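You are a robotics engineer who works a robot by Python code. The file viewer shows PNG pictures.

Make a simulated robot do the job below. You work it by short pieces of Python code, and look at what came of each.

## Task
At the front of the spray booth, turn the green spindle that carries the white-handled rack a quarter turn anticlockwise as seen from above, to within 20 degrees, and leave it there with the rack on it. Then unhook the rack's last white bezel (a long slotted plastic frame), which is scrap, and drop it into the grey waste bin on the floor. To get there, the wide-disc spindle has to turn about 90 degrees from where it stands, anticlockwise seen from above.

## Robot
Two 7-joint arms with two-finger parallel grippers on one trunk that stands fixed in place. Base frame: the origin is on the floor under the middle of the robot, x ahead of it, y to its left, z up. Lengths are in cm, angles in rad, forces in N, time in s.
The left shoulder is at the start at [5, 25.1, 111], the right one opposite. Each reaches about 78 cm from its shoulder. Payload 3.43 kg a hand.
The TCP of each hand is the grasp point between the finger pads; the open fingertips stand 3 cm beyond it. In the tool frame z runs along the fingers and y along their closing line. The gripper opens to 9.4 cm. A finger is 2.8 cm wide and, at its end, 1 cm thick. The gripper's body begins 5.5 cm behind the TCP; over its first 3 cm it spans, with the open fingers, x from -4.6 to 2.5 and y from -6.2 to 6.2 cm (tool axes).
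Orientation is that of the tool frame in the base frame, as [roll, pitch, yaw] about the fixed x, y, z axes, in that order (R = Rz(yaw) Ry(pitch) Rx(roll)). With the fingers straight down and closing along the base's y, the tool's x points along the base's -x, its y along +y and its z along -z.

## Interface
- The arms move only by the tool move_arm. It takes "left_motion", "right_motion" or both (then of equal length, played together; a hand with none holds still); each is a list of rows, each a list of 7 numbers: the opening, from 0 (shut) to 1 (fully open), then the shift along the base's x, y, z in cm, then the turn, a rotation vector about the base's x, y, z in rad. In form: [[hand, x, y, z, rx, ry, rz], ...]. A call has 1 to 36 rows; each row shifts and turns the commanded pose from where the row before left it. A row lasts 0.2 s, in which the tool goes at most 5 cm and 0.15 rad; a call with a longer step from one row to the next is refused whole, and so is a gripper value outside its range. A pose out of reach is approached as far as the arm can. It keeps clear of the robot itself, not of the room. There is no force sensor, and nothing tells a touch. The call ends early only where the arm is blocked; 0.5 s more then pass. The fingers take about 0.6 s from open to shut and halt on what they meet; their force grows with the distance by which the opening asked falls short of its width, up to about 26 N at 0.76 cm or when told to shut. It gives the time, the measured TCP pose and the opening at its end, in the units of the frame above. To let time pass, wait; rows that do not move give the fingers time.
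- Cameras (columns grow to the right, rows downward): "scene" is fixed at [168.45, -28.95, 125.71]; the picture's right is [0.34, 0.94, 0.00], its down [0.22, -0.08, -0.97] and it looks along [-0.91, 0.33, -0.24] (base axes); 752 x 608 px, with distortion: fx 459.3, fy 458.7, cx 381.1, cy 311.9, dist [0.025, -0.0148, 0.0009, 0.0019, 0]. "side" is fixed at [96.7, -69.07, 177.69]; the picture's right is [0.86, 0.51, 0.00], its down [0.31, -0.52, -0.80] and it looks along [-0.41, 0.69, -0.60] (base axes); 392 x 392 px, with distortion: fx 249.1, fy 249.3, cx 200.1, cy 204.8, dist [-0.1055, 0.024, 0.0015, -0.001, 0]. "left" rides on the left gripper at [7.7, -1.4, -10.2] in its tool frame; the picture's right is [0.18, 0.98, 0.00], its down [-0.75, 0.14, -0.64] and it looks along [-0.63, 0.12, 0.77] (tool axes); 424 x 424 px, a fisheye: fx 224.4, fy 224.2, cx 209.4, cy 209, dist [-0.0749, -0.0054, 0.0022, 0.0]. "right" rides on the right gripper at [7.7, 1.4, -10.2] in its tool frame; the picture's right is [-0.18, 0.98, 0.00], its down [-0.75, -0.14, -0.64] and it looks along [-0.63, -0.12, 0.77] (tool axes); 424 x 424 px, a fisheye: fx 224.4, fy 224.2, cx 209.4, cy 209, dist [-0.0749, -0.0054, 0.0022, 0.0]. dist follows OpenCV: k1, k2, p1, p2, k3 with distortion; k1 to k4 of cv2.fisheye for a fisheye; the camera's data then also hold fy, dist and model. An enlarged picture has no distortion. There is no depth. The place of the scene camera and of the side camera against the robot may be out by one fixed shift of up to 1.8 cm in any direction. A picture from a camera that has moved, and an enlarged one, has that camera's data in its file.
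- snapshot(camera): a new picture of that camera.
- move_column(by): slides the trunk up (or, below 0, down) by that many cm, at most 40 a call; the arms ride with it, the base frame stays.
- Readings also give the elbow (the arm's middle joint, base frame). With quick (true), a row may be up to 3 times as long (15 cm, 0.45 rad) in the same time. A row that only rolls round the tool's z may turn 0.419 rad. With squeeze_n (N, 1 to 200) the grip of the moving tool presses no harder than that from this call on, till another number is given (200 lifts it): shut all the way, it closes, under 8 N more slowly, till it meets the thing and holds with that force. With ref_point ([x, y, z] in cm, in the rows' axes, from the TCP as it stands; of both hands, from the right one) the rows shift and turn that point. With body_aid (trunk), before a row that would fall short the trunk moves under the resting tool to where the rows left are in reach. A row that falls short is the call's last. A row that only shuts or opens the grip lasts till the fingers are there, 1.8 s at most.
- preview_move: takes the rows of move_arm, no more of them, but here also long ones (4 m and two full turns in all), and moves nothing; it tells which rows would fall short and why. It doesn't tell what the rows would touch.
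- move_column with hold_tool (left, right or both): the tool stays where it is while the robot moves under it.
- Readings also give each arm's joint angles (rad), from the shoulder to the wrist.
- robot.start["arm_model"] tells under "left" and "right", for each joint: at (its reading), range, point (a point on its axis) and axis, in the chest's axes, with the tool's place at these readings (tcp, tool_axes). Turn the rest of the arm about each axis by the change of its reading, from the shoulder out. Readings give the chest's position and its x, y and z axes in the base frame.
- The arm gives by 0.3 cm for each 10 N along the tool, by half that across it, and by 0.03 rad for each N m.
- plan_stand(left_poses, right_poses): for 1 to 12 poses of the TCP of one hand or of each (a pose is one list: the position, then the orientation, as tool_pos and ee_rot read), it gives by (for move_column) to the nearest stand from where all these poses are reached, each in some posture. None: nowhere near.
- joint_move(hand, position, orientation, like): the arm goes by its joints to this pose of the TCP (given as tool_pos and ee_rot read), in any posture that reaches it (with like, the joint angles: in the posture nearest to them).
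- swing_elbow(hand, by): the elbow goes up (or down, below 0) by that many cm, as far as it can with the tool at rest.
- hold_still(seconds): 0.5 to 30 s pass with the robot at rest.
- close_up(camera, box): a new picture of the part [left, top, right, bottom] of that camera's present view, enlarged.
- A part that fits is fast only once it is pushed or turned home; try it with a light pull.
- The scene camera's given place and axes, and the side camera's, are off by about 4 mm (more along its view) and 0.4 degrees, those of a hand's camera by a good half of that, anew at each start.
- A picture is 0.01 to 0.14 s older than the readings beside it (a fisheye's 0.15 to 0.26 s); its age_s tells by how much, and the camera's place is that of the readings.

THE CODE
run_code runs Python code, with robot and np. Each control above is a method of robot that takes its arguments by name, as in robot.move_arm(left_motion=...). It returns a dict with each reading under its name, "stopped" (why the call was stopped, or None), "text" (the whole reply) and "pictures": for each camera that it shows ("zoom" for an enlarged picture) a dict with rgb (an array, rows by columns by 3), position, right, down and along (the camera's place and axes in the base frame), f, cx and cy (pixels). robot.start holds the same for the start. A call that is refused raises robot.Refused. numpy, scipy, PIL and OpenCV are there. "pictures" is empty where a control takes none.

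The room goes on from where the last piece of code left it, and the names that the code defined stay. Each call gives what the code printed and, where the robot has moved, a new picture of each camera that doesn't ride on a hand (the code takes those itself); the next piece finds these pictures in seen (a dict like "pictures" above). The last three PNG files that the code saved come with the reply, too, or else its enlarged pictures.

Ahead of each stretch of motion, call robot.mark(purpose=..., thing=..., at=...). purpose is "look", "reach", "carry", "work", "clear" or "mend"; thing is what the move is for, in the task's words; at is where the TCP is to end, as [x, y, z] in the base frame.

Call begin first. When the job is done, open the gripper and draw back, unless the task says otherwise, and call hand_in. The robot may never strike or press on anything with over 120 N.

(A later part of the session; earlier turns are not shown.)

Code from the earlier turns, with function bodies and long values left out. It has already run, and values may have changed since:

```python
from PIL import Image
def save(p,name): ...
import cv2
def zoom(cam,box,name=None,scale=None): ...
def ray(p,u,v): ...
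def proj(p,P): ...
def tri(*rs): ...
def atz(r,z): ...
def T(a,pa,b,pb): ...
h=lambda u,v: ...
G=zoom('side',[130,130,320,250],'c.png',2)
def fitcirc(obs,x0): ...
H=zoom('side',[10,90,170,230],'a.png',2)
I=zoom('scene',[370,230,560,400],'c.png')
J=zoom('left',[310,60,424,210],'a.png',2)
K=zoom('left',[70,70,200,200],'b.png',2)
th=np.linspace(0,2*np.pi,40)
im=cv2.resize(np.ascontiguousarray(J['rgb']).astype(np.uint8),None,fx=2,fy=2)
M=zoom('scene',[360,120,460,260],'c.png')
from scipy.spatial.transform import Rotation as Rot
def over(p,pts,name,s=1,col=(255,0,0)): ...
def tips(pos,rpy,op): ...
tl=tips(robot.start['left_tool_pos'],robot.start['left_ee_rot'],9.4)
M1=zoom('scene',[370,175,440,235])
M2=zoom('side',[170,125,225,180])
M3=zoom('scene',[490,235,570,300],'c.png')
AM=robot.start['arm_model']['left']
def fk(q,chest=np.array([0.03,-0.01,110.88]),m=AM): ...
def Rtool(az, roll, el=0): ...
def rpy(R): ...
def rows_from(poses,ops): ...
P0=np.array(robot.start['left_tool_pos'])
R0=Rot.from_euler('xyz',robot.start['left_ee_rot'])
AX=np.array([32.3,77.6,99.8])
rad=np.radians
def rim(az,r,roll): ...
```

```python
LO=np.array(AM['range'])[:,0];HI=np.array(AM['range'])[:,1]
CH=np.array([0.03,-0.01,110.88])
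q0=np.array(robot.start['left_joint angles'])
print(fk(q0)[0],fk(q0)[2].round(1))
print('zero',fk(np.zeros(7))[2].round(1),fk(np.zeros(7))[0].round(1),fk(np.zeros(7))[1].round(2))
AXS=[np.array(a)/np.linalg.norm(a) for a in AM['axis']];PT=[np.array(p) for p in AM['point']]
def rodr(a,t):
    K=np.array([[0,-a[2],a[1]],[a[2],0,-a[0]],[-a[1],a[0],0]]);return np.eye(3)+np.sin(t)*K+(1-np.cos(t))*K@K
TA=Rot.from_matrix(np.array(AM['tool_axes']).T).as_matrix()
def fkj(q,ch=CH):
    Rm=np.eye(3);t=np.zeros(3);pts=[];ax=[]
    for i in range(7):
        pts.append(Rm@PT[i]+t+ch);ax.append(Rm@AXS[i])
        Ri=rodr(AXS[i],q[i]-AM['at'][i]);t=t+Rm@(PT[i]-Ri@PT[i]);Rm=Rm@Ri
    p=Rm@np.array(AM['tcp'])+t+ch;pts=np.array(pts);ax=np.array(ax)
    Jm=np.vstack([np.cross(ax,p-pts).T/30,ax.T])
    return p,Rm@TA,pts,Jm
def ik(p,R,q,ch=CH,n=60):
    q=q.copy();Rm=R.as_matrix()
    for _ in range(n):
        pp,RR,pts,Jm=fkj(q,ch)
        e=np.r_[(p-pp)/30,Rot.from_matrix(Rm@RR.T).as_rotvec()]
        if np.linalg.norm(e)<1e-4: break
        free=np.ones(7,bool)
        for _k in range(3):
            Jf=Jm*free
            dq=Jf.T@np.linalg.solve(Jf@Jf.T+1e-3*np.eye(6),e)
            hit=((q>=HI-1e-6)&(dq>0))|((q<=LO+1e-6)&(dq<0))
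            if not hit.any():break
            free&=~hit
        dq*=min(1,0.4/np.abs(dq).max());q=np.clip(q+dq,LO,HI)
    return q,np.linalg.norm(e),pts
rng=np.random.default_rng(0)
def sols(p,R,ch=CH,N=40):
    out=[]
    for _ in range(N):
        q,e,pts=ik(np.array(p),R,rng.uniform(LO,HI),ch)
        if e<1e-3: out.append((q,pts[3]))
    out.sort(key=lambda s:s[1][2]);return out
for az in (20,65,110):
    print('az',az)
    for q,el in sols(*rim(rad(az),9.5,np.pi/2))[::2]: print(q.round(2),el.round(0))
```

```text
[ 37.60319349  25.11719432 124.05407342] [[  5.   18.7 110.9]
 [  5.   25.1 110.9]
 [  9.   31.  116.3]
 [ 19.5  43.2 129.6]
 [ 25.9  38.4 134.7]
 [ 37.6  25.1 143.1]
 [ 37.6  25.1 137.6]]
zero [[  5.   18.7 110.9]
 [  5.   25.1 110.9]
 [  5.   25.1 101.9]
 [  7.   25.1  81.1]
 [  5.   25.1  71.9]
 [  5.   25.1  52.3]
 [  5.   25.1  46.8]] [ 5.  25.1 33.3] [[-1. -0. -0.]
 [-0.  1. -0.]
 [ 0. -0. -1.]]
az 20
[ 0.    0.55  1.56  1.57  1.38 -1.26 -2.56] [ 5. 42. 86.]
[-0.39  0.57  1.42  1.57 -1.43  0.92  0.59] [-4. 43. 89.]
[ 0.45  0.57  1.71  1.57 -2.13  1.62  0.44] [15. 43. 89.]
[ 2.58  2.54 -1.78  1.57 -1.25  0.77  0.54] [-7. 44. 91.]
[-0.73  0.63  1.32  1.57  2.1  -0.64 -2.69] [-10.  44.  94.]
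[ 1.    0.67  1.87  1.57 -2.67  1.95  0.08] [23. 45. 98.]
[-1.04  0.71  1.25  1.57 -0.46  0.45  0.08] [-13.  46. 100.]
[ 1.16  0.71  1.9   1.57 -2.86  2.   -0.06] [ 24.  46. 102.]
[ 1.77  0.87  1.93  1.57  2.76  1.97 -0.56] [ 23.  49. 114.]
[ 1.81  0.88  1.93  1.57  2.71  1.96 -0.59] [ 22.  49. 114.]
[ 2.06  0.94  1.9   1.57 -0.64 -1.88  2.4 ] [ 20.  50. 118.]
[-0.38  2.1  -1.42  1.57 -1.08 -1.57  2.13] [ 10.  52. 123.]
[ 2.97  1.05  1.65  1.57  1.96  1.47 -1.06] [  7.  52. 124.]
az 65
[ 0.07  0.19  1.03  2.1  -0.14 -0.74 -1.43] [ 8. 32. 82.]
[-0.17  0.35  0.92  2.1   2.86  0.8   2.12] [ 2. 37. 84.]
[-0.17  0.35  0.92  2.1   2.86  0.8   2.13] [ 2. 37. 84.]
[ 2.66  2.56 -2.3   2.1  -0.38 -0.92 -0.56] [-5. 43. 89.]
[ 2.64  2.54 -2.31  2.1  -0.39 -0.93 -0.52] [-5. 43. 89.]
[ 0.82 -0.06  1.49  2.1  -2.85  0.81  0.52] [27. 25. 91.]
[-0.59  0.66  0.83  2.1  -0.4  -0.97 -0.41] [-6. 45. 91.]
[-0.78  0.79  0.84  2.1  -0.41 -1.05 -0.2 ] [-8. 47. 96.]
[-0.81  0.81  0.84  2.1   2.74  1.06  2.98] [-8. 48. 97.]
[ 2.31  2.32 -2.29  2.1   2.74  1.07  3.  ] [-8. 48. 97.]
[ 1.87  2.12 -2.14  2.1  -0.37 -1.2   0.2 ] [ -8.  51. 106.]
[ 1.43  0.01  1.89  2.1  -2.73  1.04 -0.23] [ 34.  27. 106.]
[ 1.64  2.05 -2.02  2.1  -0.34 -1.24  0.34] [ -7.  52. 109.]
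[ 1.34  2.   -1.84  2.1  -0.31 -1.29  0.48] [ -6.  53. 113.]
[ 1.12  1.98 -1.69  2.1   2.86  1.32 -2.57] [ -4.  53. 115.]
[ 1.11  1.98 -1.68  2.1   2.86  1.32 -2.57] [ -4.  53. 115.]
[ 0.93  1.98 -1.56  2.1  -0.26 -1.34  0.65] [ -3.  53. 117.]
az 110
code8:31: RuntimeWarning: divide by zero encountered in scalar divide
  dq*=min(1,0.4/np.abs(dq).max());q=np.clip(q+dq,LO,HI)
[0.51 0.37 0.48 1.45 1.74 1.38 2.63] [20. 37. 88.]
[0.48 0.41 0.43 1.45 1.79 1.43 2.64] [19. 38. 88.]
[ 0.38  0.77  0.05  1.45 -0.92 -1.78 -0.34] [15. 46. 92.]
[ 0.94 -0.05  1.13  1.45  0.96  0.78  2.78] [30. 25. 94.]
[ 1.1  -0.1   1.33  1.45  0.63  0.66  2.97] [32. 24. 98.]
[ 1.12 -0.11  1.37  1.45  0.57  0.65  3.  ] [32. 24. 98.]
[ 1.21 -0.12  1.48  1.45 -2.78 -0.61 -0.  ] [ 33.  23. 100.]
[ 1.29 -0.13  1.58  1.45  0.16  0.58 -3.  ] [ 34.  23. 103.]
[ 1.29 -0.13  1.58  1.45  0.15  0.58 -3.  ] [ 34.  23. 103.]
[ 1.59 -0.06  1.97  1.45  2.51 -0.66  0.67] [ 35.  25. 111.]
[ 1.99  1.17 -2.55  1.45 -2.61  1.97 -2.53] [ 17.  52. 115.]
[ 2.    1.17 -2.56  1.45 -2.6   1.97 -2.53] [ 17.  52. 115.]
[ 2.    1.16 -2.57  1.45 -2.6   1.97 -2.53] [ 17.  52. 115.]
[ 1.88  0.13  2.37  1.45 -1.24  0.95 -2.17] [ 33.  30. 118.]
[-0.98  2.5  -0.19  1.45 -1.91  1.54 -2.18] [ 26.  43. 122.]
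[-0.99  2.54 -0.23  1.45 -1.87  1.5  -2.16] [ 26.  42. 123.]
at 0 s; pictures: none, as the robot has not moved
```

```python
SH=np.array([5.03,25.1,0.])
def swiv(pts):
    s=pts[1];w=pts[5];n=(w-s)/np.linalg.norm(w-s);dn=np.array([0,0,-1.]);u=dn-(dn@n)*n;u/=np.linalg.norm(u);v=np.cross(n,u)
    e=pts[3]-s;return np.arctan2(e@v,e@u)
def iksw(p,R,sw,q,ch,n=80,lim=False):
    q=q.copy();Rm=R.as_matrix()
    for _ in range(n):
        pp,RR,pts,Jm=fkj(q,ch);s0=swiv(pts)
        g=np.zeros(7)
        for i in range(4):
            d=q.copy();d[i]+=1e-4;g[i]=((swiv(fkj(d,ch)[2])-s0+np.pi)%(2*np.pi)-np.pi)/1e-4
        e=np.r_[(p-pp)/30,Rot.from_matrix(Rm@RR.T).as_rotvec(),(sw-s0+np.pi)%(2*np.pi)-np.pi]
        if np.linalg.norm(e)<1e-4:break
        Jf=np.vstack([Jm,g]);dq=Jf.T@np.linalg.solve(Jf@Jf.T+1e-4*np.eye(7),e)
        dq*=min(1,0.3/(np.abs(dq).max()+1e-12));q=q+dq
    return q,np.linalg.norm(e),pts
CU=CH+[0,0,10.5]
np.set_printoptions(suppress=True,linewidth=170)
for name,f in (('rim',lambda a:rim(a,9.5,np.pi/2)),('tube',lambda a:(np.array([32.3,77.6,107.5]),Rtool(a,np.pi)))):
  for sw in (-60,-30,0,30,60):
    q=np.array([0,.6,1.4,1.5,-1.4,1,0.5]);print(name,sw)
    for az in range(10,121,5):
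        q,e,pts=iksw(*f(rad(az)),rad(sw),q,CU)
        if az%20==0 or az==10: print('  ',az,q.round(2),pts[3].round(0),'OK' if ((q>LO)&(q<HI)).all() and e<1e-3 else '--')
print([atz(ray(I,*uv),88).round(0) for uv in [(172,110),(150,150),(190,215)]])
print('yellow post top',T(M,(270,530),H,h(425,180)))
```

```text
rim -60
   10 [ 0.63  0.76  2.1   1.08 -2.53  1.89 -0.12] [ 16.  47. 104.] OK
   20 [ 0.71  0.59  2.05  1.37 -2.47  1.8  -0.06] [ 20.  43. 103.] OK
   40 [ 0.81  0.25  1.97  1.74 -2.4   1.45 -0.  ] [ 25.  34. 101.] OK
   60 [ 0.83 -0.05  1.81  1.89 -2.37  0.88  0.01] [ 27.  25. 101.] OK
   80 [ 0.81 -0.21  1.58  1.8  -2.39  0.19  0.01] [ 26.  21. 101.] OK
   100 [ 0.86 -0.16  1.42  1.49 -2.52 -0.46  0.09] [ 28.  22. 102.] OK
   120 [ 0.98  0.11  1.34  0.9  -2.58 -1.11  0.17] [ 30.  30. 105.] OK
rim -30
   10 [ 0.31  0.65  1.85  1.08 -2.04  1.68  0.06] [ 11.  45. 100.] OK
   20 [ 0.36  0.47  1.81  1.37 -2.04  1.54  0.15] [14. 40. 97.] OK
   40 [ 0.42  0.15  1.7   1.74 -2.14  1.14  0.26] [17. 32. 95.] OK
   60 [ 0.42 -0.08  1.46  1.89 -2.42  0.58  0.49] [17. 25. 94.] OK
   80 [ 0.41 -0.14  1.17  1.8  -4.12  0.29  2.08] [18. 23. 94.] --
   100 [ 0.53 -0.03  0.99  1.49 -4.98  0.76  2.87] [21. 26. 96.] --
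   120 [ 0.78  0.2   0.9   0.9  -5.19  1.28  3.14] [ 26.  33. 102.] --
rim 0
   10 [-0.01  0.61  1.59  1.08 -1.59  1.41  0.13] [ 5. 44. 98.] OK
   20 [ 0.01  0.43  1.56  1.37 -1.66  1.22  0.24] [ 5. 39. 95.] OK
   40 [ 0.03  0.16  1.41  1.74 -1.93  0.78  0.48] [ 6. 32. 92.] OK
   60 [ 0.01  0.03  1.13  1.89 -2.9   0.36  1.34] [ 6. 28. 92.] --
   80 [ 0.08  0.08  0.83  1.8  -4.23  0.65  2.55] [ 9. 29. 92.] --
   100 [ 0.28  0.21  0.62  1.49 -4.58  1.11  2.84] [15. 32. 94.] --
   120 [ 0.63  0.38  0.47  0.9  -4.71  1.5   3.09] [ 23.  37. 100.] --
rim 30
   10 [-0.34  0.64  1.33  1.08 -1.12  1.15  0.07] [ -2.  44. 100.] OK
   20 [-0.35  0.48  1.3   1.37 -1.23  0.89  0.2 ] [-3. 40. 97.] OK
   40 [-0.36  0.27  1.15  1.74 -1.77  0.38  0.68] [-4. 35. 95.] OK
   60 [-0.34  0.26  0.86  1.89 -3.67  0.44  2.49] [-3. 34. 94.] --
   80 [-0.19  0.39  0.55  1.8  -4.1   1.01  2.85] [ 2. 37. 94.] --
   100 [ 0.12  0.52  0.28  1.49 -4.23  1.46  2.96] [10. 40. 96.] --
   120 [ 0.57  0.59  0.02  0.9  -4.24  1.73  3.14] [ 20.  42. 102.] --
rim 60
   10 [-0.65  0.74  1.08  1.08 -0.57  0.94 -0.14] [ -7.  46. 104.] OK
   20 [-0.7   0.6   1.07  1.37 -0.6   0.62 -0.1 ] [ -9.  43. 103.] OK
   40 [-0.72  0.47  0.93  1.74 -0.92 -0.02  0.18] [-11.  40. 101.] OK
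   60 [-0.65  0.56  0.67  1.89 -0.77 -0.71 -0.01] [ -9.  42. 101.] OK
   80 [-0.39  0.76  0.33  1.8  -0.76 -1.33 -0.  ] [ -1.  46. 101.] OK
   100 [ 0.08  0.87 -0.08  1.49 -0.69 -1.73  0.04] [  9.  48. 102.] OK
   120 [ 0.64  0.81 -0.5   0.9  -0.58 -1.9   0.16] [ 19.  46. 105.] OK
tube -60
   10 [ 0.87  0.73  1.76  1.11 -2.55  1.71 -1.54] [ 21.  46. 108.] OK
   20 [ 0.9   0.6   1.74  1.3  -2.55  1.58 -1.5 ] [ 23.  44. 107.] OK
   40 [ 0.93  0.38  1.69  1.56 -2.59  1.24 -1.44] [ 26.  38. 105.] OK
   60 [ 0.95  0.2   1.6   1.66 -2.68  0.79 -1.38] [ 28.  33. 105.] OK
   80 [ 0.97  0.1   1.51  1.6  -3.01  0.28 -1.09] [ 29.  30. 105.] --
   100 [ 1.01  0.12  1.42  1.38 -5.43  0.32  1.29] [ 30.  31. 106.] --
   120 [ 1.08  0.27  1.36  1.   -5.7   0.88  1.56] [ 30.  35. 108.] --
tube -30
   10 [ 0.52  0.7   1.55  1.11 -2.1   1.5  -1.35] [ 16.  46. 103.] OK
   20 [ 0.52  0.58  1.53  1.3  -2.16  1.36 -1.27] [ 17.  43. 101.] OK
   40 [ 0.54  0.38  1.45  1.56 -2.36  1.01 -1.12] [19. 38. 98.] OK
   60 [ 0.57  0.24  1.33  1.66 -2.76  0.62 -0.82] [21. 34. 98.] OK
   80 [ 0.61  0.19  1.18  1.6  -3.78  0.39  0.09] [22. 32. 98.] --
   100 [ 0.7   0.23  1.06  1.38 -4.78  0.64  1.01] [ 24.  33. 100.] --
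   120 [ 0.84  0.36  0.97  1.   -5.13  1.08  1.37] [ 26.  37. 104.] --
tube 0
   10 [ 0.16  0.74  1.34  1.11 -1.68  1.24 -1.26] [  9.  47. 101.] OK
   20 [ 0.15  0.63  1.32  1.3  -1.79  1.06 -1.14] [ 9. 44. 99.] OK
   40 [ 0.16  0.46  1.23  1.56 -2.2   0.72 -0.8 ] [10. 40. 96.] OK
   60 [ 0.2   0.38  1.07  1.66 -3.01  0.52 -0.12] [11. 38. 95.] --
   80 [ 0.28  0.37  0.9   1.6  -3.93  0.65  0.67] [14. 37. 96.] --
   100 [ 0.43  0.43  0.74  1.38 -4.41  0.97  1.07] [17. 39. 98.] --
   120 [ 0.65  0.54  0.59  1.   -4.65  1.33  1.32] [ 22.  41. 102.] --
tube 30
   10 [-0.2   0.83  1.14  1.11 -1.21  0.96 -1.3 ] [  2.  48. 103.] OK
   20 [-0.23  0.73  1.14  1.3  -1.38  0.74 -1.13] [  1.  46. 101.] OK
   40 [-0.22  0.62  1.04  1.56 -2.16  0.41 -0.41] [ 1. 44. 98.] OK
   60 [-0.16  0.59  0.88  1.66 -3.35  0.53  0.68] [ 3. 43. 98.] --
   80 [-0.01  0.64  0.67  1.6  -3.85  0.91  1.07] [ 6. 44. 98.] --
   100 [ 0.21  0.7   0.45  1.38 -4.08  1.27  1.23] [ 11.  45. 100.] --
   120 [ 0.53  0.76  0.2   1.   -4.2   1.57  1.39] [ 18.  46. 104.] --
tube 60
   10 [-0.58  0.96  0.99  1.11 -0.62  0.74 -1.52] [ -3.  50. 108.] OK
   20 [-0.62  0.89  1.    1.3  -0.73  0.46 -1.41] [ -4.  49. 107.] OK
   40 [-0.62  0.82  0.93  1.56 -2.88  0.16  0.71] [ -5.  48. 105.] --
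   60 [-0.52  0.86  0.76  1.66 -3.56  0.66  1.34] [ -3.  48. 105.] --
   80 [-0.3   0.94  0.5   1.6  -3.68  1.14  1.43] [  2.  50. 105.] --
   100 [ 0.07  1.01  0.15  1.38 -3.72  1.51  1.48] [  8.  51. 106.] --
   120 [ 0.55  1.01 -0.28  1.   -3.72  1.75  1.56] [ 15.  50. 108.] --
[array([-103.,   87.,   88.]), array([-60.,  66.,  88.]), array([-10.,  50.,  88.])]
yellow post top (array([-118.7,   82.1,  103.8]), [6.33, 6.33])
at 0 s; pictures: none, as the robot has not moved
```

```python
wrap=lambda q:(q+np.pi)%(2*np.pi)-np.pi
def flip(q): r=q.copy();r[4]+=np.pi;r[5]*=-1;r[6]+=np.pi;return wrap(r)
for nm,p,R,ch in (('prebezel',[33,46,140],Rtool(rad(90),0),CU),('bezel',[33,57,140],Rtool(rad(90),0),CU),('out',[33,47,143],Rtool(rad(90),0),CU),('mid',[55,25,120],Rtool(rad(20),0),CU),('bin',[64,-4,76],Rtool(rad(-20),0),CH+[0,0,-15])):
  print(nm)
  for sw in (-60,-30,0,30,60):
    q,e,pts=iksw(np.array(p,float),R,rad(sw),np.array([1,.2,.3,1.5,-.5,-1,0.5]),ch);q=wrap(q)
    print('  ',sw,q.round(2),flip(q)[4:].round(2),pts[3].round(0),round(e,3))
def trace(qa,qb,ch,n=10):
    for s in np.linspace(0,1,n+1):
        p,R,pts,_=fkj(qa+(qb-qa)*s,ch)
        print(round(s,2),'tcp',p.round(0),'r',round(np.hypot(*(p-AX)[:2]),0),'z',R[:,2].round(2),'wrist',pts[5].round(0),'elb',pts[3].round(0))
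for sw,roll,qi in ((50,np.pi/2,[-.6,.6,1.1,1.4,-.7,.6,0]),(-50,-np.pi/2,[.7,.6,2,1.4,.7,-1.8,0]),(0,np.pi/2,[0,.4,1.5,1.4,-1.6,1.2,0.2])):
    q,e,pts=iksw(*rim(rad(20),18,roll),rad(sw),np.array(qi),CU);print(sw,q.round(2));trace(q0,q,CU)
```

```text
prebezel
   -60 [ 1.5  -0.75  0.76  2.06 -2.18 -0.7   0.19] [ 0.96  0.7  -2.95] [ 28.   6. 121.] 0.0
   -30 [ 1.23 -0.37  0.33  2.06 -1.77 -1.12 -0.04] [1.37 1.12 3.1 ] [ 32.  15. 114.] 0.0
   0 [ 1.15  0.06  0.03  2.06 -1.5  -1.58 -0.07] [1.64 1.58 3.07] [ 33.  27. 111.] 0.0
   30 [ 1.21  0.5  -0.27  2.06 -1.22 -2.02  0.03] [ 1.92  2.02 -3.11] [ 30.  39. 114.] 0.0
   60 [ 1.48  0.89 -0.74  2.06 -0.76 -2.4   0.34] [ 2.38  2.4  -2.8 ] [ 25.  47. 121.] 0.0
bezel
   -60 [ 1.52 -0.36  0.82  1.96 -1.67 -0.7  -0.13] [1.47 0.7  3.01] [ 33.  16. 121.] 0.0
   -30 [ 1.26 -0.01  0.46  1.96 -1.4  -1.14 -0.11] [1.75 1.14 3.03] [ 34.  26. 114.] 0.0
   0 [ 1.12  0.39  0.18  1.96 -1.14 -1.56  0.02] [ 2.    1.56 -3.12] [ 31.  37. 111.] 0.0
   30 [ 1.1   0.82 -0.11  1.96 -0.81 -1.93  0.27] [ 2.33  1.93 -2.87] [ 24.  47. 114.] 0.0
   60 [ 1.42  1.22 -0.7   1.96 -0.33 -2.17  0.69] [ 2.81  2.17 -2.45] [ 17.  53. 121.] 0.0
out
   -60 [ 1.6  -0.69  0.77  1.98 -2.16 -0.73  0.13] [ 0.98  0.73 -3.01] [ 29.   7. 123.] 0.0
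   -30 [ 1.34 -0.32  0.34  1.98 -1.75 -1.14 -0.08] [1.39 1.14 3.06] [ 33.  16. 117.] 0.0
   0 [ 1.26  0.1   0.03  1.98 -1.47 -1.58 -0.1 ] [1.67 1.58 3.04] [ 34.  28. 114.] 0.0
   30 [ 1.31  0.52 -0.29  1.98 -1.16 -2.01  0.02] [ 1.98  2.01 -3.12] [ 31.  40. 117.] 0.0
   60 [ 1.6   0.9  -0.78  1.98 -0.69 -2.37  0.34] [ 2.46  2.37 -2.8 ] [ 25.  47. 123.] 0.0
mid
   -60 [ 0.66 -0.97  0.5   2.09 -0.42 -0.61 -0.75] [2.72 0.61 2.4 ] [ 17.   1. 109.] 0.0
   -30 [ 0.48 -0.54  0.09  2.09 -0.62 -0.84 -0.14] [2.52 0.84 3.  ] [ 19.  10. 100.] 0.0
   0 [ 0.5  -0.1  -0.18  2.09 -0.62 -1.12  0.31] [ 2.52  1.12 -2.84] [21. 22. 96.] 0.0
   30 [ 0.64  0.32 -0.47  2.09 -0.5  -1.36  0.71] [ 2.64  1.36 -2.43] [ 24.  34. 100.] 0.0
   60 [ 0.96  0.67 -0.91  2.09 -0.3  -1.55  1.14] [ 2.84  1.55 -2.  ] [ 26.  42. 109.] 0.0
bin
   -60 [ 0.55 -0.82  0.48  1.18  0.81 -0.36 -1.75] [-2.33  0.36  1.39] [17.  4. 79.] 0.0
   -30 [ 0.47 -0.55 -0.01  1.18  0.33 -0.18 -0.81] [-2.81  0.18  2.33] [18. 10. 74.] 0.0
   0 [ 0.53 -0.27 -0.43  1.17 -0.67 -0.25  0.65] [ 2.47  0.25 -2.49] [21. 16. 72.] 0.0
   30 [ 0.7  -0.04 -0.84  1.17 -0.83 -0.46  1.28] [ 2.32  0.46 -1.86] [25. 22. 74.] 0.0
   60 [ 0.95  0.09 -1.29  1.17 -0.73 -0.67  1.67] [ 2.42  0.67 -1.47] [30. 26. 79.] 0.0
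50 [-0.68  0.37  1.32  1.48 -0.87  0.86  0.06]
0.0 tcp [ 38.  25. 135.] r 53.0 z [ 0.  0. -1.] wrist [ 38.  25. 154.] elb [ 20.  43. 140.]
0.1 tcp [ 40.  19. 131.] r 59.0 z [-0.07 -0.23 -0.97] wrist [ 41.  23. 150.] elb [ 25.  42. 136.]
0.2 tcp [ 41.  14. 129.] r 64.0 z [-0.18 -0.5  -0.85] wrist [ 44.  23. 145.] elb [ 29.  42. 129.]
0.3 tcp [ 42.  11. 129.] r 67.0 z [-0.27 -0.75 -0.6 ] wrist [ 47.  26. 140.] elb [ 30.  41. 122.]
0.4 tcp [ 44.  13. 128.] r 66.0 z [-0.26 -0.93 -0.27] wrist [ 49.  30. 133.] elb [ 30.  40. 114.]
0.5 tcp [ 47.  18. 126.] r 62.0 z [-0.1  -0.99  0.08] wrist [ 49.  36. 125.] elb [ 27.  40. 107.]
0.6 tcp [ 50.  26. 121.] r 55.0 z [ 0.2  -0.92  0.34] wrist [ 46.  44. 114.] elb [ 21.  40. 101.]
0.7 tcp [ 50.  37. 113.] r 44.0 z [ 0.55 -0.71  0.44] wrist [ 39.  51. 105.] elb [14. 39. 97.]
0.8 tcp [ 44.  50. 104.] r 30.0 z [ 0.84 -0.4   0.36] wrist [28. 57. 98.] elb [ 5. 39. 95.]
0.9 tcp [31. 62. 99.] r 16.0 z [ 0.98 -0.02  0.18] wrist [13. 62. 95.] elb [-3. 38. 96.]
1.0 tcp [ 15.  71. 100.] r 18.0 z [ 0.94  0.34 -0.  ] wrist [ -2.  65. 100.] elb [-12.  38. 100.]
-50 [ 0.52  0.58  2.17  1.48  0.85 -1.96  0.05]
0.0 tcp [ 38.  25. 135.] r 53.0 z [ 0.  0. -1.] wrist [ 38.  25. 154.] elb [ 20.  43. 140.]
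0.1 tcp [ 37.  13. 140.] r 65.0 z [ 0.06 -0.59 -0.81] wrist [ 35.  24. 156.] elb [ 23.  43. 138.]
0.2 tcp [ 32.   9. 152.] r 69.0 z [-0.09 -0.96 -0.27] wrist [ 33.  27. 157.] elb [ 25.  43. 135.]
0.3 tcp [ 28.  16. 165.] r 62.0 z [-0.23 -0.89  0.4 ] wrist [ 32.  33. 157.] elb [ 27.  43. 131.]
0.4 tcp [ 28.  33. 172.] r 45.0 z [-0.21 -0.42  0.88] wrist [ 32.  41. 155.] elb [ 28.  43. 127.]
0.5 tcp [ 31.  54. 169.] r 24.0 z [-0.    0.18  0.98] wrist [ 31.  50. 150.] elb [ 29.  43. 122.]
0.6 tcp [ 34.  71. 155.] r 7.0 z [0.29 0.62 0.73] wrist [ 29.  59. 141.] elb [ 28.  44. 117.]
0.7 tcp [ 35.  80. 137.] r 4.0 z [0.55 0.76 0.35] wrist [ 24.  66. 131.] elb [ 26.  44. 112.]
0.8 tcp [ 32.  82. 120.] r 4.0 z [0.74 0.67 0.05] wrist [ 17.  69. 119.] elb [ 24.  44. 107.]
0.9 tcp [ 25.  78. 107.] r 8.0 z [ 0.87  0.49 -0.05] wrist [  8.  69. 108.] elb [ 20.  43. 103.]
1.0 tcp [ 15.  71. 100.] r 18.0 z [0.94 0.34 0.  ] wrist [ -2.  65. 100.] elb [ 16.  43. 100.]
0 [-0.07  0.35  1.77  1.48 -1.61  1.41  0.27]
0.0 tcp [ 38.  25. 135.] r 53.0 z [ 0.  0. -1.] wrist [ 38.  25. 154.] elb [ 20.  43. 140.]
0.1 tcp [ 39.  20. 134.] r 58.0 z [ 0.04 -0.18 -0.98] wrist [ 38.  23. 153.] elb [ 24.  42. 137.]
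0.2 tcp [ 40.  16. 135.] r 62.0 z [ 0.05 -0.42 -0.91] wrist [ 39.  24. 152.] elb [ 27.  42. 132.]
0.3 tcp [ 41.  15. 136.] r 63.0 z [ 0.03 -0.67 -0.74] wrist [ 41.  28. 150.] elb [ 30.  41. 127.]
0.4 tcp [ 43.  18. 137.] r 61.0 z [ 0.05 -0.87 -0.49] wrist [ 42.  34. 146.] elb [ 31.  41. 121.]
0.5 tcp [ 46.  24. 136.] r 56.0 z [ 0.14 -0.97 -0.19] wrist [ 43.  42. 140.] elb [ 30.  40. 114.]
0.6 tcp [ 49.  33. 132.] r 48.0 z [ 0.34 -0.94  0.09] wrist [ 42.  50. 130.] elb [ 27.  40. 108.]
0.7 tcp [ 48.  43. 125.] r 38.0 z [ 0.59 -0.76  0.27] wrist [ 37.  58. 120.] elb [ 23.  39. 102.]
0.8 tcp [ 43.  55. 115.] r 25.0 z [ 0.84 -0.45  0.3 ] wrist [ 27.  63. 109.] elb [17. 39. 98.]
0.9 tcp [ 32.  65. 106.] r 13.0 z [ 0.98 -0.06  0.18] wrist [ 14.  66. 102.] elb [10. 38. 95.]
1.0 tcp [ 15.  71. 100.] r 18.0 z [0.94 0.34 0.  ] wrist [ -2.  65. 100.] elb [ 3. 37. 94.]
at 0 s; pictures: none, as the robot has not moved
```

```python
from scipy.spatial.transform import Slerp
import itertools
def dens(poses,dp=3,da=0.1):
    out=[poses[0]]
    for (p0,Ra),(p1,Rb) in zip(poses[:-1],poses[1:]):
        p0=np.array(p0,float);p1=np.array(p1,float);rv=(Rb*Ra.inv()).as_rotvec()
        n=int(np.ceil(max(np.linalg.norm(p1-p0)/dp,np.linalg.norm(rv)/da,1e-6)))
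        out+=[(p0+(p1-p0)*k/n,Rot.from_rotvec(rv*k/n)*Ra) for k in range(1,n+1)]
    return out
def sim(poses,q,ch,verbose=True,every=3):
    q=q.copy();log=[]
    for i,(p,R) in enumerate(dens(poses,1.5,0.05)):
        q,e,pts=ik(np.array(p),R,q,ch);log.append((q,e,pts))
        if verbose and i%every==0: print(i,np.round(p),q.round(2),pts[3].round(0),round(e,3))
    return log
PU=P0+[0,0,10.5]
def arc(a0,roll,r=9.5,n=6): return [rim(rad(a0+90*k/n),r,roll) for k in range(n+1)]
def pv(poses,op=1):
    r=robot.preview_move(left_motion=rows_from(poses,[op]*40));return r['text']
for roll in (90,-90):
  for w1 in ([52,38,125],[50,45,115]):
    for el in (0,-30):
      a0=30
      poses=[(PU,R0),(np.array(w1,float),Rtool(rad(20),rad(roll/2),rad(el))),(np.array([30,53,105.]),Rtool(rad(40),rad(roll))),rim(rad(a0),18,rad(roll))]+arc(a0,rad(roll))+[rim(rad(a0+90),17,rad(roll))]
      print(roll,w1,el,pv(poses))
```

```text
90 [52, 38, 125] 0 left hand would fall short: row 1, 2, 3, 4, 5, 6, 7, 8, 9, 10, 11 (row 1: joint 3, 5 at its end (1 is at the shoulder); short by 0.7 cm and 0.052 rad; another posture of the arm reaches the last pose; with body_aid the robot looks for a place from which the rows are in reach)
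90 [52, 38, 125] -30 left hand would fall short: row 2, 3, 4, 5, 6, 7, 8, 9, 10, 11 (row 2: joint 5 at its end (1 is at the shoulder); short by 17.1 cm and 0.489 rad; another posture of the arm reaches the last pose; with body_aid the robot looks for a place from which the rows are in reach)
90 [50, 45, 115] 0 left hand would fall short: row 1, 2, 3, 4, 5, 6, 7, 8, 9, 10, 11 (row 1: joint 5 at its end (1 is at the shoulder); short by 4.5 cm and 0.227 rad; another posture of the arm reaches the last pose; with body_aid the robot looks for a place from which the rows are in reach)
90 [50, 45, 115] -30 left hand would fall short: row 2, 3, 4, 5, 6, 7, 8, 9, 10, 11 (row 2: joint 5 at its end (1 is at the shoulder); short by 15.3 cm and 0.593 rad; another posture of the arm reaches the last pose; with body_aid the robot looks for a place from which the rows are in reach)
-90 [52, 38, 125] 0 left hand would fall short: row 1, 2, 3, 4, 5, 6, 7, 8, 9, 10, 11 (row 1: joint 5 at its end (1 is at the shoulder); short by 1.0 cm and 0.087 rad; another posture of the arm reaches the last pose; with body_aid the robot looks for a place from which the rows are in reach)
-90 [52, 38, 125] -30 left hand would fall short: row 2, 3, 4, 5, 6, 7, 8, 9, 10, 11 (row 2: joint 5 at its end (1 is at the shoulder); short by 18.5 cm and 0.593 rad; another posture of the arm reaches the last pose; with body_aid the robot looks for a place from which the rows are in reach)
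-90 [50, 45, 115] 0 left hand would fall short: row 1, 2, 3, 4, 5, 6, 7, 8, 9, 10, 11 (row 1: joint 5 at its end (1 is at the shoulder); short by 4.5 cm and 0.279 rad; another posture of the arm reaches the last pose; with body_aid the robot looks for a place from which the rows are in reach)
-90 [50, 45, 115] -30 left hand would fall short: row 2, 3, 4, 5, 6, 7, 8, 9, 10, 11 (row 2: joint 3, 5 at its end (1 is at the shoulder); short by 15.8 cm and 0.716 rad; another posture of the arm reaches the last pose; with body_aid the robot looks for a place from which the rows are in reach)
at 0 s; pictures: scene, side
```

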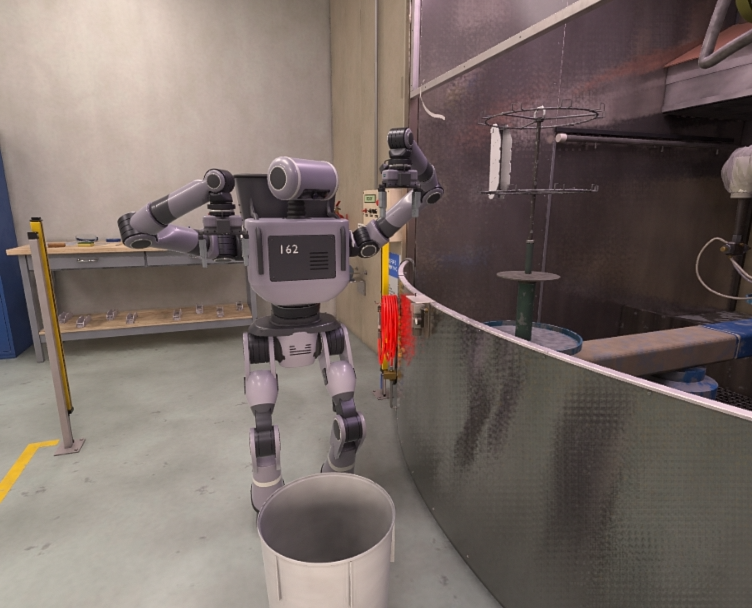

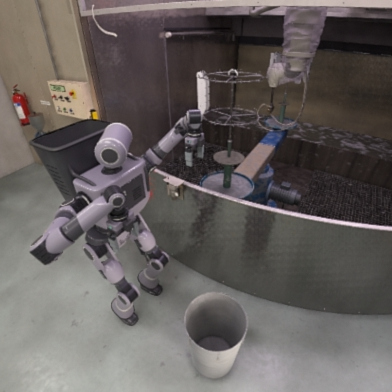

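```python
roll=90;a0=30
poses=[(PU,R0),(np.array([52,38,125.]),Rtool(rad(20),rad(roll/2),0)),(np.array([30,53,105.]),Rtool(rad(40),rad(roll))),rim(rad(a0),18,rad(roll))]+arc(a0,rad(roll))
_=sim(poses,q0,CU,every=5)
print()
for sw,az,r,z in ((0,55,26,104),(30,50,26,104),(50,45,24,104),(50,60,26,106),(-50,70,26,104)):
    p,R=rim(rad(az),r,np.pi/2);p=p.copy();p[2]=z
    q,e,pts=iksw(p,R,rad(sw),np.array([-.3,.3,1,2,-.5,-.5,0]),CU);q=wrap(q)
    if q[5]>0:q=flip(q)
    print(sw,az,q.round(2),e);trace(q0,q,CU,8)
```

```text
0 [ 38.  25. 135.] [ 2.51  0.72 -1.81  1.49 -0.88  2.01 -2.3 ] [ 19.  43. 140.] 0.0
5 [ 40.  27. 133.] [ 2.53  0.77 -1.83  1.63 -1.11  1.91 -2.38] [ 18.  44. 140.] 0.0
10 [ 42.  29. 132.] [ 2.54  0.84 -1.86  1.78 -1.34  1.8  -2.42] [ 18.  46. 139.] 0.0
15 [ 44.  31. 130.] [ 2.53  0.92 -1.91  1.94 -1.61  1.68 -2.43] [ 17.  48. 137.] 0.0
20 [ 46.  33. 129.] [ 2.51  1.01 -1.98  2.09 -1.91  1.56 -2.42] [ 16.  49. 135.] 0.0
25 [ 48.  35. 127.] [ 2.45  1.1  -2.07  2.19 -2.28  1.44 -2.38] [ 15.  51. 132.] 0.0
30 [ 51.  37. 126.] [ 2.36  1.19 -2.18  2.23 -2.71  1.32 -2.31] [ 15.  52. 130.] 0.0
35 [ 50.  39. 123.] [ 2.6   1.16 -2.57  2.26 -2.86  1.26 -2.22] [ 13.  52. 132.] 0.076
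40 [ 45.  43. 119.] [ 2.65  1.46 -2.57  2.39 -2.86  1.33 -2.62] [  9.  55. 124.] 0.149
45 [ 41.  46. 115.] [ 2.7   1.74 -2.57  2.47 -2.86  1.4  -3.  ] [  5.  55. 117.] 0.241
50 [ 36.  49. 110.] [ 2.59  1.66 -2.57  2.51 -2.86  1.62 -3.  ] [  6.  55. 119.] 0.382
55 [ 31.  52. 106.] [ 2.45  1.58 -2.57  2.51 -2.86  1.78 -3.  ] [  7.  55. 121.] 0.528
60 [ 26.  57. 104.] [ 2.39  1.62 -2.57  2.51 -2.86  1.83 -3.  ] [  6.  55. 120.] 0.696
65 [ 22.  62. 102.] [-1.15  2.57 -0.57  2.31 -2.86  1.92 -1.15] [ 28.  42. 130.] 0.455
70 [ 18.  68. 100.] [-1.15  2.57 -0.69  2.26 -2.86  1.82 -1.07] [ 28.  42. 130.] 0.619
75 [ 22.  71. 100.] [-1.15  2.57 -0.68  2.09 -2.86  1.66 -1.11] [ 28.  42. 130.] 0.623
80 [ 25.  72. 100.] [-1.15  2.57 -0.67  2.01 -2.86  1.55 -1.16] [ 28.  42. 130.] 0.483
85 [ 26.  70. 100.] [-1.15  2.35 -0.53  1.91 -2.86  1.71 -1.33] [ 28.  43. 130.] 0.416
90 [ 28.  69. 100.] [-1.15  2.43 -0.57  1.92 -2.86  1.51 -1.3 ] [ 26.  45. 129.] 0.066
95 [ 30.  68. 100.] [-1.14  2.38 -0.4   1.85 -2.67  1.5  -1.5 ] [ 25.  46. 128.] 0.0
100 [ 32.  68. 100.] [-1.15  2.32 -0.18  1.71 -2.45  1.54 -1.77] [ 24.  47. 128.] 0.0
105 [ 34.  68. 100.] [-1.15  2.32 -0.08  1.51 -2.17  1.63 -1.9 ] [ 18.  52. 125.] 0.243
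110 [ 36.  69. 100.] [-1.15  2.42 -0.11  1.27 -1.85  1.64 -1.94] [ 21.  50. 126.] 0.438

0 55 [-0.05 -0.45  1.47  2.46  0.94 -0.66 -2.39] 3.0777521876199067e-07
0.0 tcp [ 38.  25. 135.] r 53.0 z [ 0.  0. -1.] wrist [ 38.  25. 154.] elb [ 20.  43. 140.]
0.12 tcp [ 33.   9. 133.] r 69.0 z [-0.19 -0.4  -0.9 ] wrist [ 36.  16. 150.] elb [ 26.  40. 137.]
0.25 tcp [ 23.   1. 139.] r 77.0 z [-0.59 -0.64 -0.49] wrist [ 34.  13. 148.] elb [ 31.  36. 131.]
0.38 tcp [ 17.   5. 149.] r 74.0 z [-0.82 -0.54  0.16] wrist [ 33.  16. 146.] elb [ 34.  32. 122.]
0.5 tcp [ 22.  20. 156.] r 59.0 z [-0.66 -0.18  0.73] wrist [ 34.  23. 142.] elb [ 34.  29. 113.]
0.62 tcp [ 31.  36. 150.] r 41.0 z [-0.21  0.25  0.94] wrist [ 35.  32. 132.] elb [ 30.  25. 105.]
0.75 tcp [ 36.  49. 134.] r 28.0 z [0.23 0.57 0.78] wrist [ 32.  39. 119.] elb [23. 22. 98.]
0.88 tcp [ 31.  56. 116.] r 22.0 z [0.51 0.76 0.42] wrist [ 21.  42. 108.] elb [14. 18. 94.]
1.0 tcp [ 17.  56. 104.] r 26.0 z [ 0.57  0.82 -0.  ] wrist [  6.  41. 104.] elb [ 4. 14. 94.]
30 50 [-0.47 -0.31  1.29  2.4   1.03 -0.45 -2.16] 4.7920424917318705e-06
0.0 tcp [ 38.  25. 135.] r 53.0 z [ 0.  0. -1.] wrist [ 38.  25. 154.] elb [ 20.  43. 140.]
0.12 tcp [ 34.  10. 131.] r 68.0 z [-0.26 -0.38 -0.89] wrist [ 39.  17. 148.] elb [ 27.  40. 135.]
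0.25 tcp [ 26.   2. 135.] r 76.0 z [-0.65 -0.62 -0.44] wrist [ 38.  14. 144.] elb [ 32.  37. 128.]
0.38 tcp [ 23.   5. 145.] r 73.0 z [-0.8  -0.55  0.24] wrist [ 38.  16. 140.] elb [ 33.  34. 118.]
0.5 tcp [ 29.  18. 149.] r 60.0 z [-0.54 -0.24  0.81] wrist [ 39.  22. 134.] elb [ 31.  31. 108.]
0.62 tcp [ 37.  33. 143.] r 45.0 z [-0.04  0.15  0.99] wrist [ 38.  30. 124.] elb [24. 28. 99.]
0.75 tcp [ 39.  47. 127.] r 32.0 z [0.4  0.47 0.78] wrist [ 32.  38. 112.] elb [15. 25. 93.]
0.88 tcp [ 31.  55. 112.] r 23.0 z [0.63 0.67 0.4 ] wrist [ 19.  42. 104.] elb [ 3. 21. 92.]
1.0 tcp [ 16.  58. 104.] r 26.0 z [0.64 0.77 0.  ] wrist [  3.  43. 104.] elb [-8. 18. 95.]
50 45 [-0.75 -0.1   1.18  2.27  1.15 -0.26 -2.04] 1.355040541631201e-07
0.0 tcp [ 38.  25. 135.] r 53.0 z [ 0.  0. -1.] wrist [ 38.  25. 154.] elb [ 20.  43. 140.]
0.12 tcp [ 34.  11. 130.] r 67.0 z [-0.3  -0.39 -0.87] wrist [ 40.  18. 147.] elb [ 27.  41. 134.]
0.25 tcp [ 28.   4. 134.] r 74.0 z [-0.67 -0.63 -0.39] wrist [ 41.  16. 141.] elb [ 31.  38. 126.]
0.38 tcp [ 27.   7. 141.] r 71.0 z [-0.75 -0.58  0.31] wrist [ 42.  18. 135.] elb [ 32.  36. 115.]
0.5 tcp [ 34.  18. 144.] r 60.0 z [-0.42 -0.3   0.86] wrist [ 42.  23. 128.] elb [ 28.  34. 105.]
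0.62 tcp [ 42.  33. 136.] r 46.0 z [0.1  0.07 0.99] wrist [ 40.  31. 117.] elb [20. 31. 96.]
0.75 tcp [ 41.  46. 121.] r 33.0 z [0.52 0.39 0.76] wrist [ 32.  39. 107.] elb [ 9. 29. 92.]
0.88 tcp [ 31.  56. 108.] r 22.0 z [0.71 0.6  0.37] wrist [ 17.  45. 101.] elb [-4. 27. 93.]
1.0 tcp [ 15.  61. 104.] r 24.0 z [0.71 0.71 0.  ] wrist [  2.  47. 104.] elb [-15.  24.  99.]
50 60 [-0.85  0.04  0.73  2.55 -0.72 -0.72 -0.37] 5.1921426960025535e-06
0.0 tcp [ 38.  25. 135.] r 53.0 z [ 0.  0. -1.] wrist [ 38.  25. 154.] elb [ 20.  43. 140.]
0.12 tcp [ 39.  12. 127.] r 66.0 z [-0.11 -0.33 -0.94] wrist [ 41.  18. 145.] elb [ 27.  41. 134.]
0.25 tcp [ 35.   2. 124.] r 76.0 z [-0.31 -0.69 -0.65] wrist [ 41.  15. 137.] elb [ 31.  39. 125.]
0.38 tcp [ 33.  -2. 128.] r 80.0 z [-0.39 -0.91 -0.11] wrist [ 40.  15. 130.] elb [ 31.  37. 114.]
0.5 tcp [ 36.   2. 133.] r 76.0 z [-0.15 -0.87  0.47] wrist [ 39.  19. 124.] elb [ 27.  35. 104.]
0.62 tcp [ 43.  14. 131.] r 65.0 z [ 0.35 -0.54  0.77] wrist [ 36.  24. 117.] elb [18. 33. 96.]
0.75 tcp [ 45.  30. 121.] r 50.0 z [ 0.78 -0.03  0.63] wrist [ 30.  30. 109.] elb [ 7. 31. 92.]
0.88 tcp [ 36.  45. 110.] r 33.0 z [0.83 0.49 0.25] wrist [ 20.  35. 105.] elb [-6. 30. 94.]
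1.0 tcp [ 19.  55. 106.] r 26.0 z [ 0.5   0.87 -0.  ] wrist [ 10.  39. 106.] elb [-16.  28. 101.]
-50 70 [ 0.44 -0.73  1.41  2.46  0.51 -0.38 -2.6 ] 2.600495921972639e-05
0.0 tcp [ 38.  25. 135.] r 53.0 z [ 0.  0. -1.] wrist [ 38.  25. 154.] elb [ 20.  43. 140.]
0.12 tcp [ 32.   8. 134.] r 69.0 z [-0.11 -0.33 -0.94] wrist [ 34.  15. 152.] elb [ 26.  39. 138.]
0.25 tcp [ 21.  -1. 138.] r 79.0 z [-0.48 -0.57 -0.66] wrist [ 30.  10. 151.] elb [ 31.  34. 134.]
0.38 tcp [ 11.   3. 147.] r 78.0 z [-0.84 -0.52 -0.15] wrist [ 27.  13. 150.] elb [ 34.  29. 128.]
0.5 tcp [ 11.  16. 156.] r 65.0 z [-0.89 -0.19  0.41] wrist [ 28.  19. 148.] elb [ 35.  25. 120.]
0.62 tcp [ 20.  32. 155.] r 47.0 z [-0.6   0.26  0.75] wrist [ 31.  28. 141.] elb [ 33.  20. 113.]
0.75 tcp [ 29.  46. 142.] r 31.0 z [-0.16  0.65  0.74] wrist [ 33.  34. 128.] elb [ 29.  15. 106.]
0.88 tcp [ 32.  53. 122.] r 24.0 z [0.2  0.88 0.44] wrist [ 28.  37. 114.] elb [ 23.  11. 102.]
1.0 tcp [ 23.  53. 104.] r 26.0 z [ 0.34  0.94 -0.  ] wrist [ 17.  35. 104.] elb [ 15.   7. 100.]
at 0 s; pictures: none, as the robot has not moved
```

```python
import time
AT=np.array(AM['at']);TCP0=np.array(AM['tcp'])
KS=[np.array([[0,-a[2],a[1]],[a[2],0,-a[0]],[-a[1],a[0],0]]) for a in AXS];K2=[K@K for K in KS]
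def bfk(Q,ch):
    N=len(Q);Rm=np.tile(np.eye(3),(N,1,1));t=np.zeros((N,3));pts=np.zeros((N,7,3));ax=np.zeros((N,7,3))
    for i in range(7):
        pts[:,i]=Rm@PT[i]+t+ch;ax[:,i]=Rm@AXS[i];d=(Q[:,i]-AT[i])[:,None,None]
        Ri=np.eye(3)+np.sin(d)*KS[i]+(1-np.cos(d))*K2[i]
        t=t+np.einsum('nij,nj->ni',Rm,PT[i]-Ri@PT[i]);Rm=Rm@Ri
    p=Rm@TCP0+t+ch
    Jm=np.concatenate([np.cross(ax,p[:,None]-pts)/30,ax],2).transpose(0,2,1)
    return p,Rm@TA,pts,Jm
def bR(az,el,roll):
    z=np.stack([np.cos(az)*np.cos(el),np.sin(az)*np.cos(el),np.sin(el)],-1);y=np.stack([-np.sin(az),np.cos(az),0*az],-1);x=np.cross(y,z)
    c=np.cos(roll)[...,None];s=np.sin(roll)[...,None]
    return np.stack([c*x+s*y,-s*x+c*y,z],-1)
def bsim(X,q,ch,bias=0.0):
    # X: (N,T,6) x,y,z,az,el,roll
    N,Tn,_=X.shape;Q=np.tile(q,(N,1));Rs=bR(X[...,3],X[...,4],X[...,5])
    QQ=np.zeros((N,Tn,7));PP=np.zeros((N,Tn,7,3));EE=np.zeros((N,Tn))
    for k in range(Tn):
        for it in range(2):
            p,R,pts,Jm=bfk(Q,ch);M=Rs[:,k]@R.transpose(0,2,1)
            e=np.concatenate([(X[:,k,:3]-p)/30,0.5*np.stack([M[:,2,1]-M[:,1,2],M[:,0,2]-M[:,2,0],M[:,1,0]-M[:,0,1]],1)],1)
            JT=Jm.transpose(0,2,1);Gm=np.linalg.inv(Jm@JT+1e-3*np.eye(6));Pi=JT@Gm
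            dq=(Pi@e[...,None])[...,0]
            if bias:
                g=-bias*(Q-(LO+HI)/2)/((HI-LO)/2)**2
                dq+=g-(Pi@(Jm@g[...,None]))[...,0]
            Q=Q+dq*np.minimum(1,0.35/(np.abs(dq).max(1,keepdims=True)+1e-9))
        QQ[:,k]=Q;PP[:,k]=pts;EE[:,k]=np.linalg.norm(e,axis=1)
    return QQ,PP,EE,Rs
def spheres(X,PP,Rs):
    s,e,w=PP[...,1,:],PP[...,3,:],PP[...,5,:];p=X[...,:3]
    L=[(s*.4+e*.6,5),(e,5.5),(e*.66+w*.34,4.5),(e*.33+w*.67,4.2),(w,4.5)]
    for loc,r in (((0,0,-12),4.5),((0,4,-7.5),3.5),((0,-4,-7.5),3.5),((7.7,-1.4,-10.8),2.5),((0,5.2,1.8),1.4),((0,-5.2,1.8),1.4)):
        L.append((p+Rs@np.array(loc,float),r))
    return L
def clear(X,PP,Rs,ch):
    L=spheres(X,PP,Rs);rack=[];wall=[];disc=[];body=[]
    for i,(c,r) in enumerate(L):
        rr=np.hypot(c[...,0]-AX[0],c[...,1]-AX[1]);z=c[...,2]
        rack.append(np.hypot(np.maximum(rr-24,0),np.maximum(126-z,0))-r)
        wall.append(np.hypot(np.maximum(np.abs(c[...,1]-48)-5,0),np.maximum(z-90,0))-r)
        disc.append(np.minimum(np.hypot(np.maximum(rr-11,0),z-99.8),rr-2)-r)
        if i>0: body.append(np.linalg.norm(np.maximum(np.abs(c-(ch+[-8,0,0]))-[22,18,32],0),axis=-1)-r)
    return [np.min(a,0) for a in (rack,wall,disc,body)]
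def bez(C,n):
    from math import comb
    m=C.shape[1]-1;t=np.linspace(0,1,n);Bm=np.stack([comb(m,i)*t**i*(1-t)**(m-i) for i in range(m+1)],1)
    return np.einsum('tk,nkd->ntd',Bm,C)
def rimX(az,r,roll,skew=0): return np.stack([AX[0]-r*np.cos(az+skew),AX[1]-r*np.sin(az+skew),AX[2]+0*az,az,0*az,roll+0*az],-1)
def plen(X,Rs):
    dp=np.linalg.norm(np.diff(X[...,:3],axis=1),axis=-1);M=np.einsum('ntij,ntij->nt',Rs[:,1:],Rs[:,:-1]);da=np.arccos(np.clip((M-1)/2,-1,1));return dp.sum(1),da.sum(1)
def build(V,roll,ch):
    N=len(V);a0=V[:,12];st=np.tile(np.r_[P0+ch-CH,0,-np.pi/2,0],(N,1))
    C=np.stack([st,V[:,:6],V[:,6:12],rimX(a0,18,roll)],1)
    A1=bez(C,36);A2=rimX(a0[:,None]+np.zeros(4),np.linspace(16,9.5,4),roll);A3=rimX(a0[:,None]+np.linspace(0,np.pi/2,25)[1:],9.5,roll)
    return np.concatenate([A1,A2,A3],1)
def cost(V,roll,ch,bias=0):
    X=build(V,roll,ch);QQ,PP,EE,Rs=bsim(X,q0,ch,bias);lp,la=plen(X[:,:36],Rs[:,:36])
    m=np.minimum(QQ-LO,HI-QQ);m[:,:8,5]+=0.2
    cl=clear(X,PP,Rs,ch);dq=np.abs(np.diff(QQ,axis=1)).max(2)
    c=lp/30+la*0.7+30*np.maximum(0.2-m,0).max(1).sum(1)+50*EE.max(1)+np.maximum(4-cl[0],0).max(1)+np.maximum(3-cl[1],0).max(1)+np.maximum(3-cl[2][:,:36],0).max(1)+np.maximum(2-cl[3],0).max(1)+10*np.maximum(dq.max(1)-0.15,0)
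    return c,X,QQ,PP,lp,la,cl
def cem(f,mu,sd,N=250,it=25,seed=0):
    r=np.random.default_rng(seed);Cv=np.diag(sd**2);best=(1e9,None)
    for _ in range(it):
        V=r.multivariate_normal(mu,Cv,N);c=np.nan_to_num(f(V),nan=1e6);i=np.argsort(c)[:N//7]
        if c[i[0]]<best[0]:best=(c[i[0]],V[i[0]])
        dv=V[i]-mu;Cv=0.5*Cv+0.5*dv.T@dv/len(i);mu=V[i].mean(0)
    return best
t0=time.time();res={}
for roll in (np.pi/2,-np.pi/2):
    mu=np.array([40,35,120,0,-1,roll/3,25,55,105,0.2,-0.3,roll*.7,rad(25)]);sd=np.array([12,12,10,.5,.5,.6]*2+[.2])
    b=cem(lambda V:cost(V,roll,CU)[0],mu,sd);res[roll]=b
    c,X,QQ,PP,lp,la,cl=cost(b[1][None],roll,CU)
    print(roll,c,lp,la,b[1].round(2),[a.min().round(1) for a in cl],time.time()-t0)
    for k in range(0,64,4): print('  ',X[0,k].round(1),QQ[0,k].round(2),PP[0,k,3].round(0))
```

```text
1.5707963267948966 [62.85017457] [84.24481727] [3.10443233] [ 26.14 -14.22 108.41   1.24  -1.22   0.68  37.13  40.17 106.23   2.4    0.56   0.39   0.73] [np.float64(7.2), np.float64(3.1), np.float64(3.7), np.float64(4.2)] 9.585936784744263
   [ 37.5  25.1 134.6   0.   -1.6   0. ] [ 2.5   0.72 -1.8   1.49 -0.88  2.01 -2.29] [ 20.  43. 140.]
   [ 34.4  15.1 126.5   0.4  -1.4   0.2] [ 2.53  0.6  -1.84  1.9  -0.91  1.64 -1.72] [ 20.  40. 142.]
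   [ 32.6  11.4 120.1   0.8  -1.2   0.3] [ 2.57  0.33 -1.94  2.06 -1.02  1.5  -1.22] [ 21.  33. 145.]
   [ 31.6  12.8 115.    1.1  -0.9   0.5] [ 2.57  0.05 -2.08  2.09 -1.04  1.54 -0.89] [ 22.  25. 146.]
   [ 31.   18.2 111.    1.4  -0.6   0.6] [ 2.47 -0.12 -2.29  2.11 -1.03  1.61 -0.74] [ 24.  20. 144.]
   [ 30.3  26.6 108.    1.5  -0.3   0.7] [ 2.32 -0.18 -2.58  2.17 -1.11  1.63 -0.7 ] [ 27.  19. 140.]
   [ 29.   36.9 105.5   1.6  -0.1   0.8] [ 2.12 -0.16 -2.94  2.25 -1.35  1.58 -0.67] [ 31.  20. 135.]
   [ 26.7  47.9 103.4   1.4   0.1   1. ] [ 1.86 -0.08 -3.35  2.31 -1.76  1.51 -0.56] [ 34.  23. 128.]
   [ 23.   58.5 101.4   1.1   0.1   1.3] [ 1.46  0.1  -3.78  2.25 -2.28  1.6  -0.31] [ 34.  29. 117.]
   [20.4 66.9 99.8  0.7  0.   1.6] [ 1.04  0.35 -4.05  1.94 -2.55  1.79 -0.2 ] [ 28.  37. 107.]
   [25.6 70.8 99.8  0.8  0.   1.6] [ 1.13  0.32 -4.14  1.81 -2.61  1.53 -0.28] [ 30.  36. 109.]
   [27.6 69.3 99.8  1.1  0.   1.6] [ 1.3   0.16 -4.1   1.89 -2.5   1.22 -0.46] [ 33.  31. 113.]
   [29.9 68.4 99.8  1.3  0.   1.6] [ 1.42  0.03 -4.06  1.84 -2.22  0.88 -0.76] [ 34.  28. 116.]
   [32.4 68.1 99.8  1.6  0.   1.6] [ 1.48 -0.01 -4.05  1.66 -1.66  0.67 -1.36] [ 35.  26. 118.]
   [34.8 68.4 99.8  1.8  0.   1.6] [ 1.58  0.13 -3.89  1.36 -1.21  0.89 -1.97] [ 34.  30. 120.]
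   [37.1 69.4 99.8  2.1  0.   1.6] [ 1.51  0.32 -3.75  0.88 -0.97  1.25 -2.37] [ 33.  35. 118.]
-1.5707963267948966 [10.62133985] [75.02765314] [3.08093296] [ 53.37  50.24 104.16   0.06   0.78  -0.45  48.89  37.87 101.54  -0.7   -1.18   0.48   0.48] [np.float64(2.4), np.float64(5.3), np.float64(3.7), np.float64(14.3)] 18.843492031097412
   [ 37.5  25.1 134.6   0.   -1.6   0. ] [ 2.5   0.72 -1.8   1.49 -0.88  2.01 -2.29] [ 20.  43. 140.]
   [ 42.2  32.4 125.2  -0.   -0.9  -0.1] [ 2.48  1.24 -1.88  2.09 -1.53  1.47 -2.2 ] [ 13.  53. 130.]
   [ 45.1  37.4 117.8  -0.1  -0.5  -0.1] [ 2.31  1.61 -2.04  2.28 -2.08  0.98 -2.21] [  6.  55. 121.]
   [ 46.3  41.  112.   -0.1  -0.4  -0.2] [ 2.19  1.77 -2.21  2.21 -2.37  0.54 -2.24] [  2.  55. 118.]
   [ 45.8  43.8 107.7  -0.2  -0.3  -0.2] [ 2.09  1.83 -2.26  2.1  -2.35  0.28 -2.37] [  0.  54. 117.]
   [ 43.3  46.6 104.6  -0.2  -0.4  -0.2] [ 1.76  1.86 -2.06  2.05 -2.05  0.12 -2.62] [ -2.  54. 119.]
   [ 38.9  50.1 102.5  -0.1  -0.4  -0.4] [ 1.12  1.94 -1.67  2.04 -1.84 -0.13 -2.59] [ -3.  54. 125.]
   [ 32.6  55.  101.2  -0.   -0.4  -0.7] [ 0.99  2.08 -1.76  2.03 -1.83 -0.37 -2.31] [ -6.  52. 128.]
   [ 24.1  62.1 100.3   0.2  -0.2  -1.1] [ 1.01  2.17 -2.04  1.91 -1.73 -0.75 -1.92] [ -8.  51. 129.]
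   [18.1 70.2 99.8  0.5  0.  -1.6] [ 1.22  2.11 -2.34  1.66 -1.56 -1.08 -1.48] [ -9.  51. 125.]
   [24.2 72.7 99.8  0.5  0.  -1.6] [ 1.3   2.   -2.28  1.61 -1.39 -0.95 -1.59] [ -6.  53. 123.]
   [25.7 70.7 99.8  0.8  0.  -1.6] [ 1.4   1.98 -2.29  1.81 -0.92 -1.05 -2.07] [ -6.  53. 122.]
   [27.7 69.3 99.8  1.1  0.  -1.6] [ 1.5   1.84 -2.32  1.89 -0.54 -1.34 -2.33] [ -2.  54. 121.]
   [30.  68.4 99.8  1.3  0.  -1.6] [ 1.57  1.6  -2.36  1.84 -0.19 -1.64 -2.38] [  5.  55. 120.]
   [32.5 68.1 99.8  1.6  0.  -1.6] [ 1.56  1.36 -2.33  1.65  0.17 -1.82 -2.34] [ 13.  54. 120.]
   [35.  68.5 99.8  1.9  0.  -1.6] [ 1.48  1.14 -2.25  1.34  0.47 -1.89 -2.35] [ 19.  52. 119.]
at 0 s; pictures: none, as the robot has not moved
```

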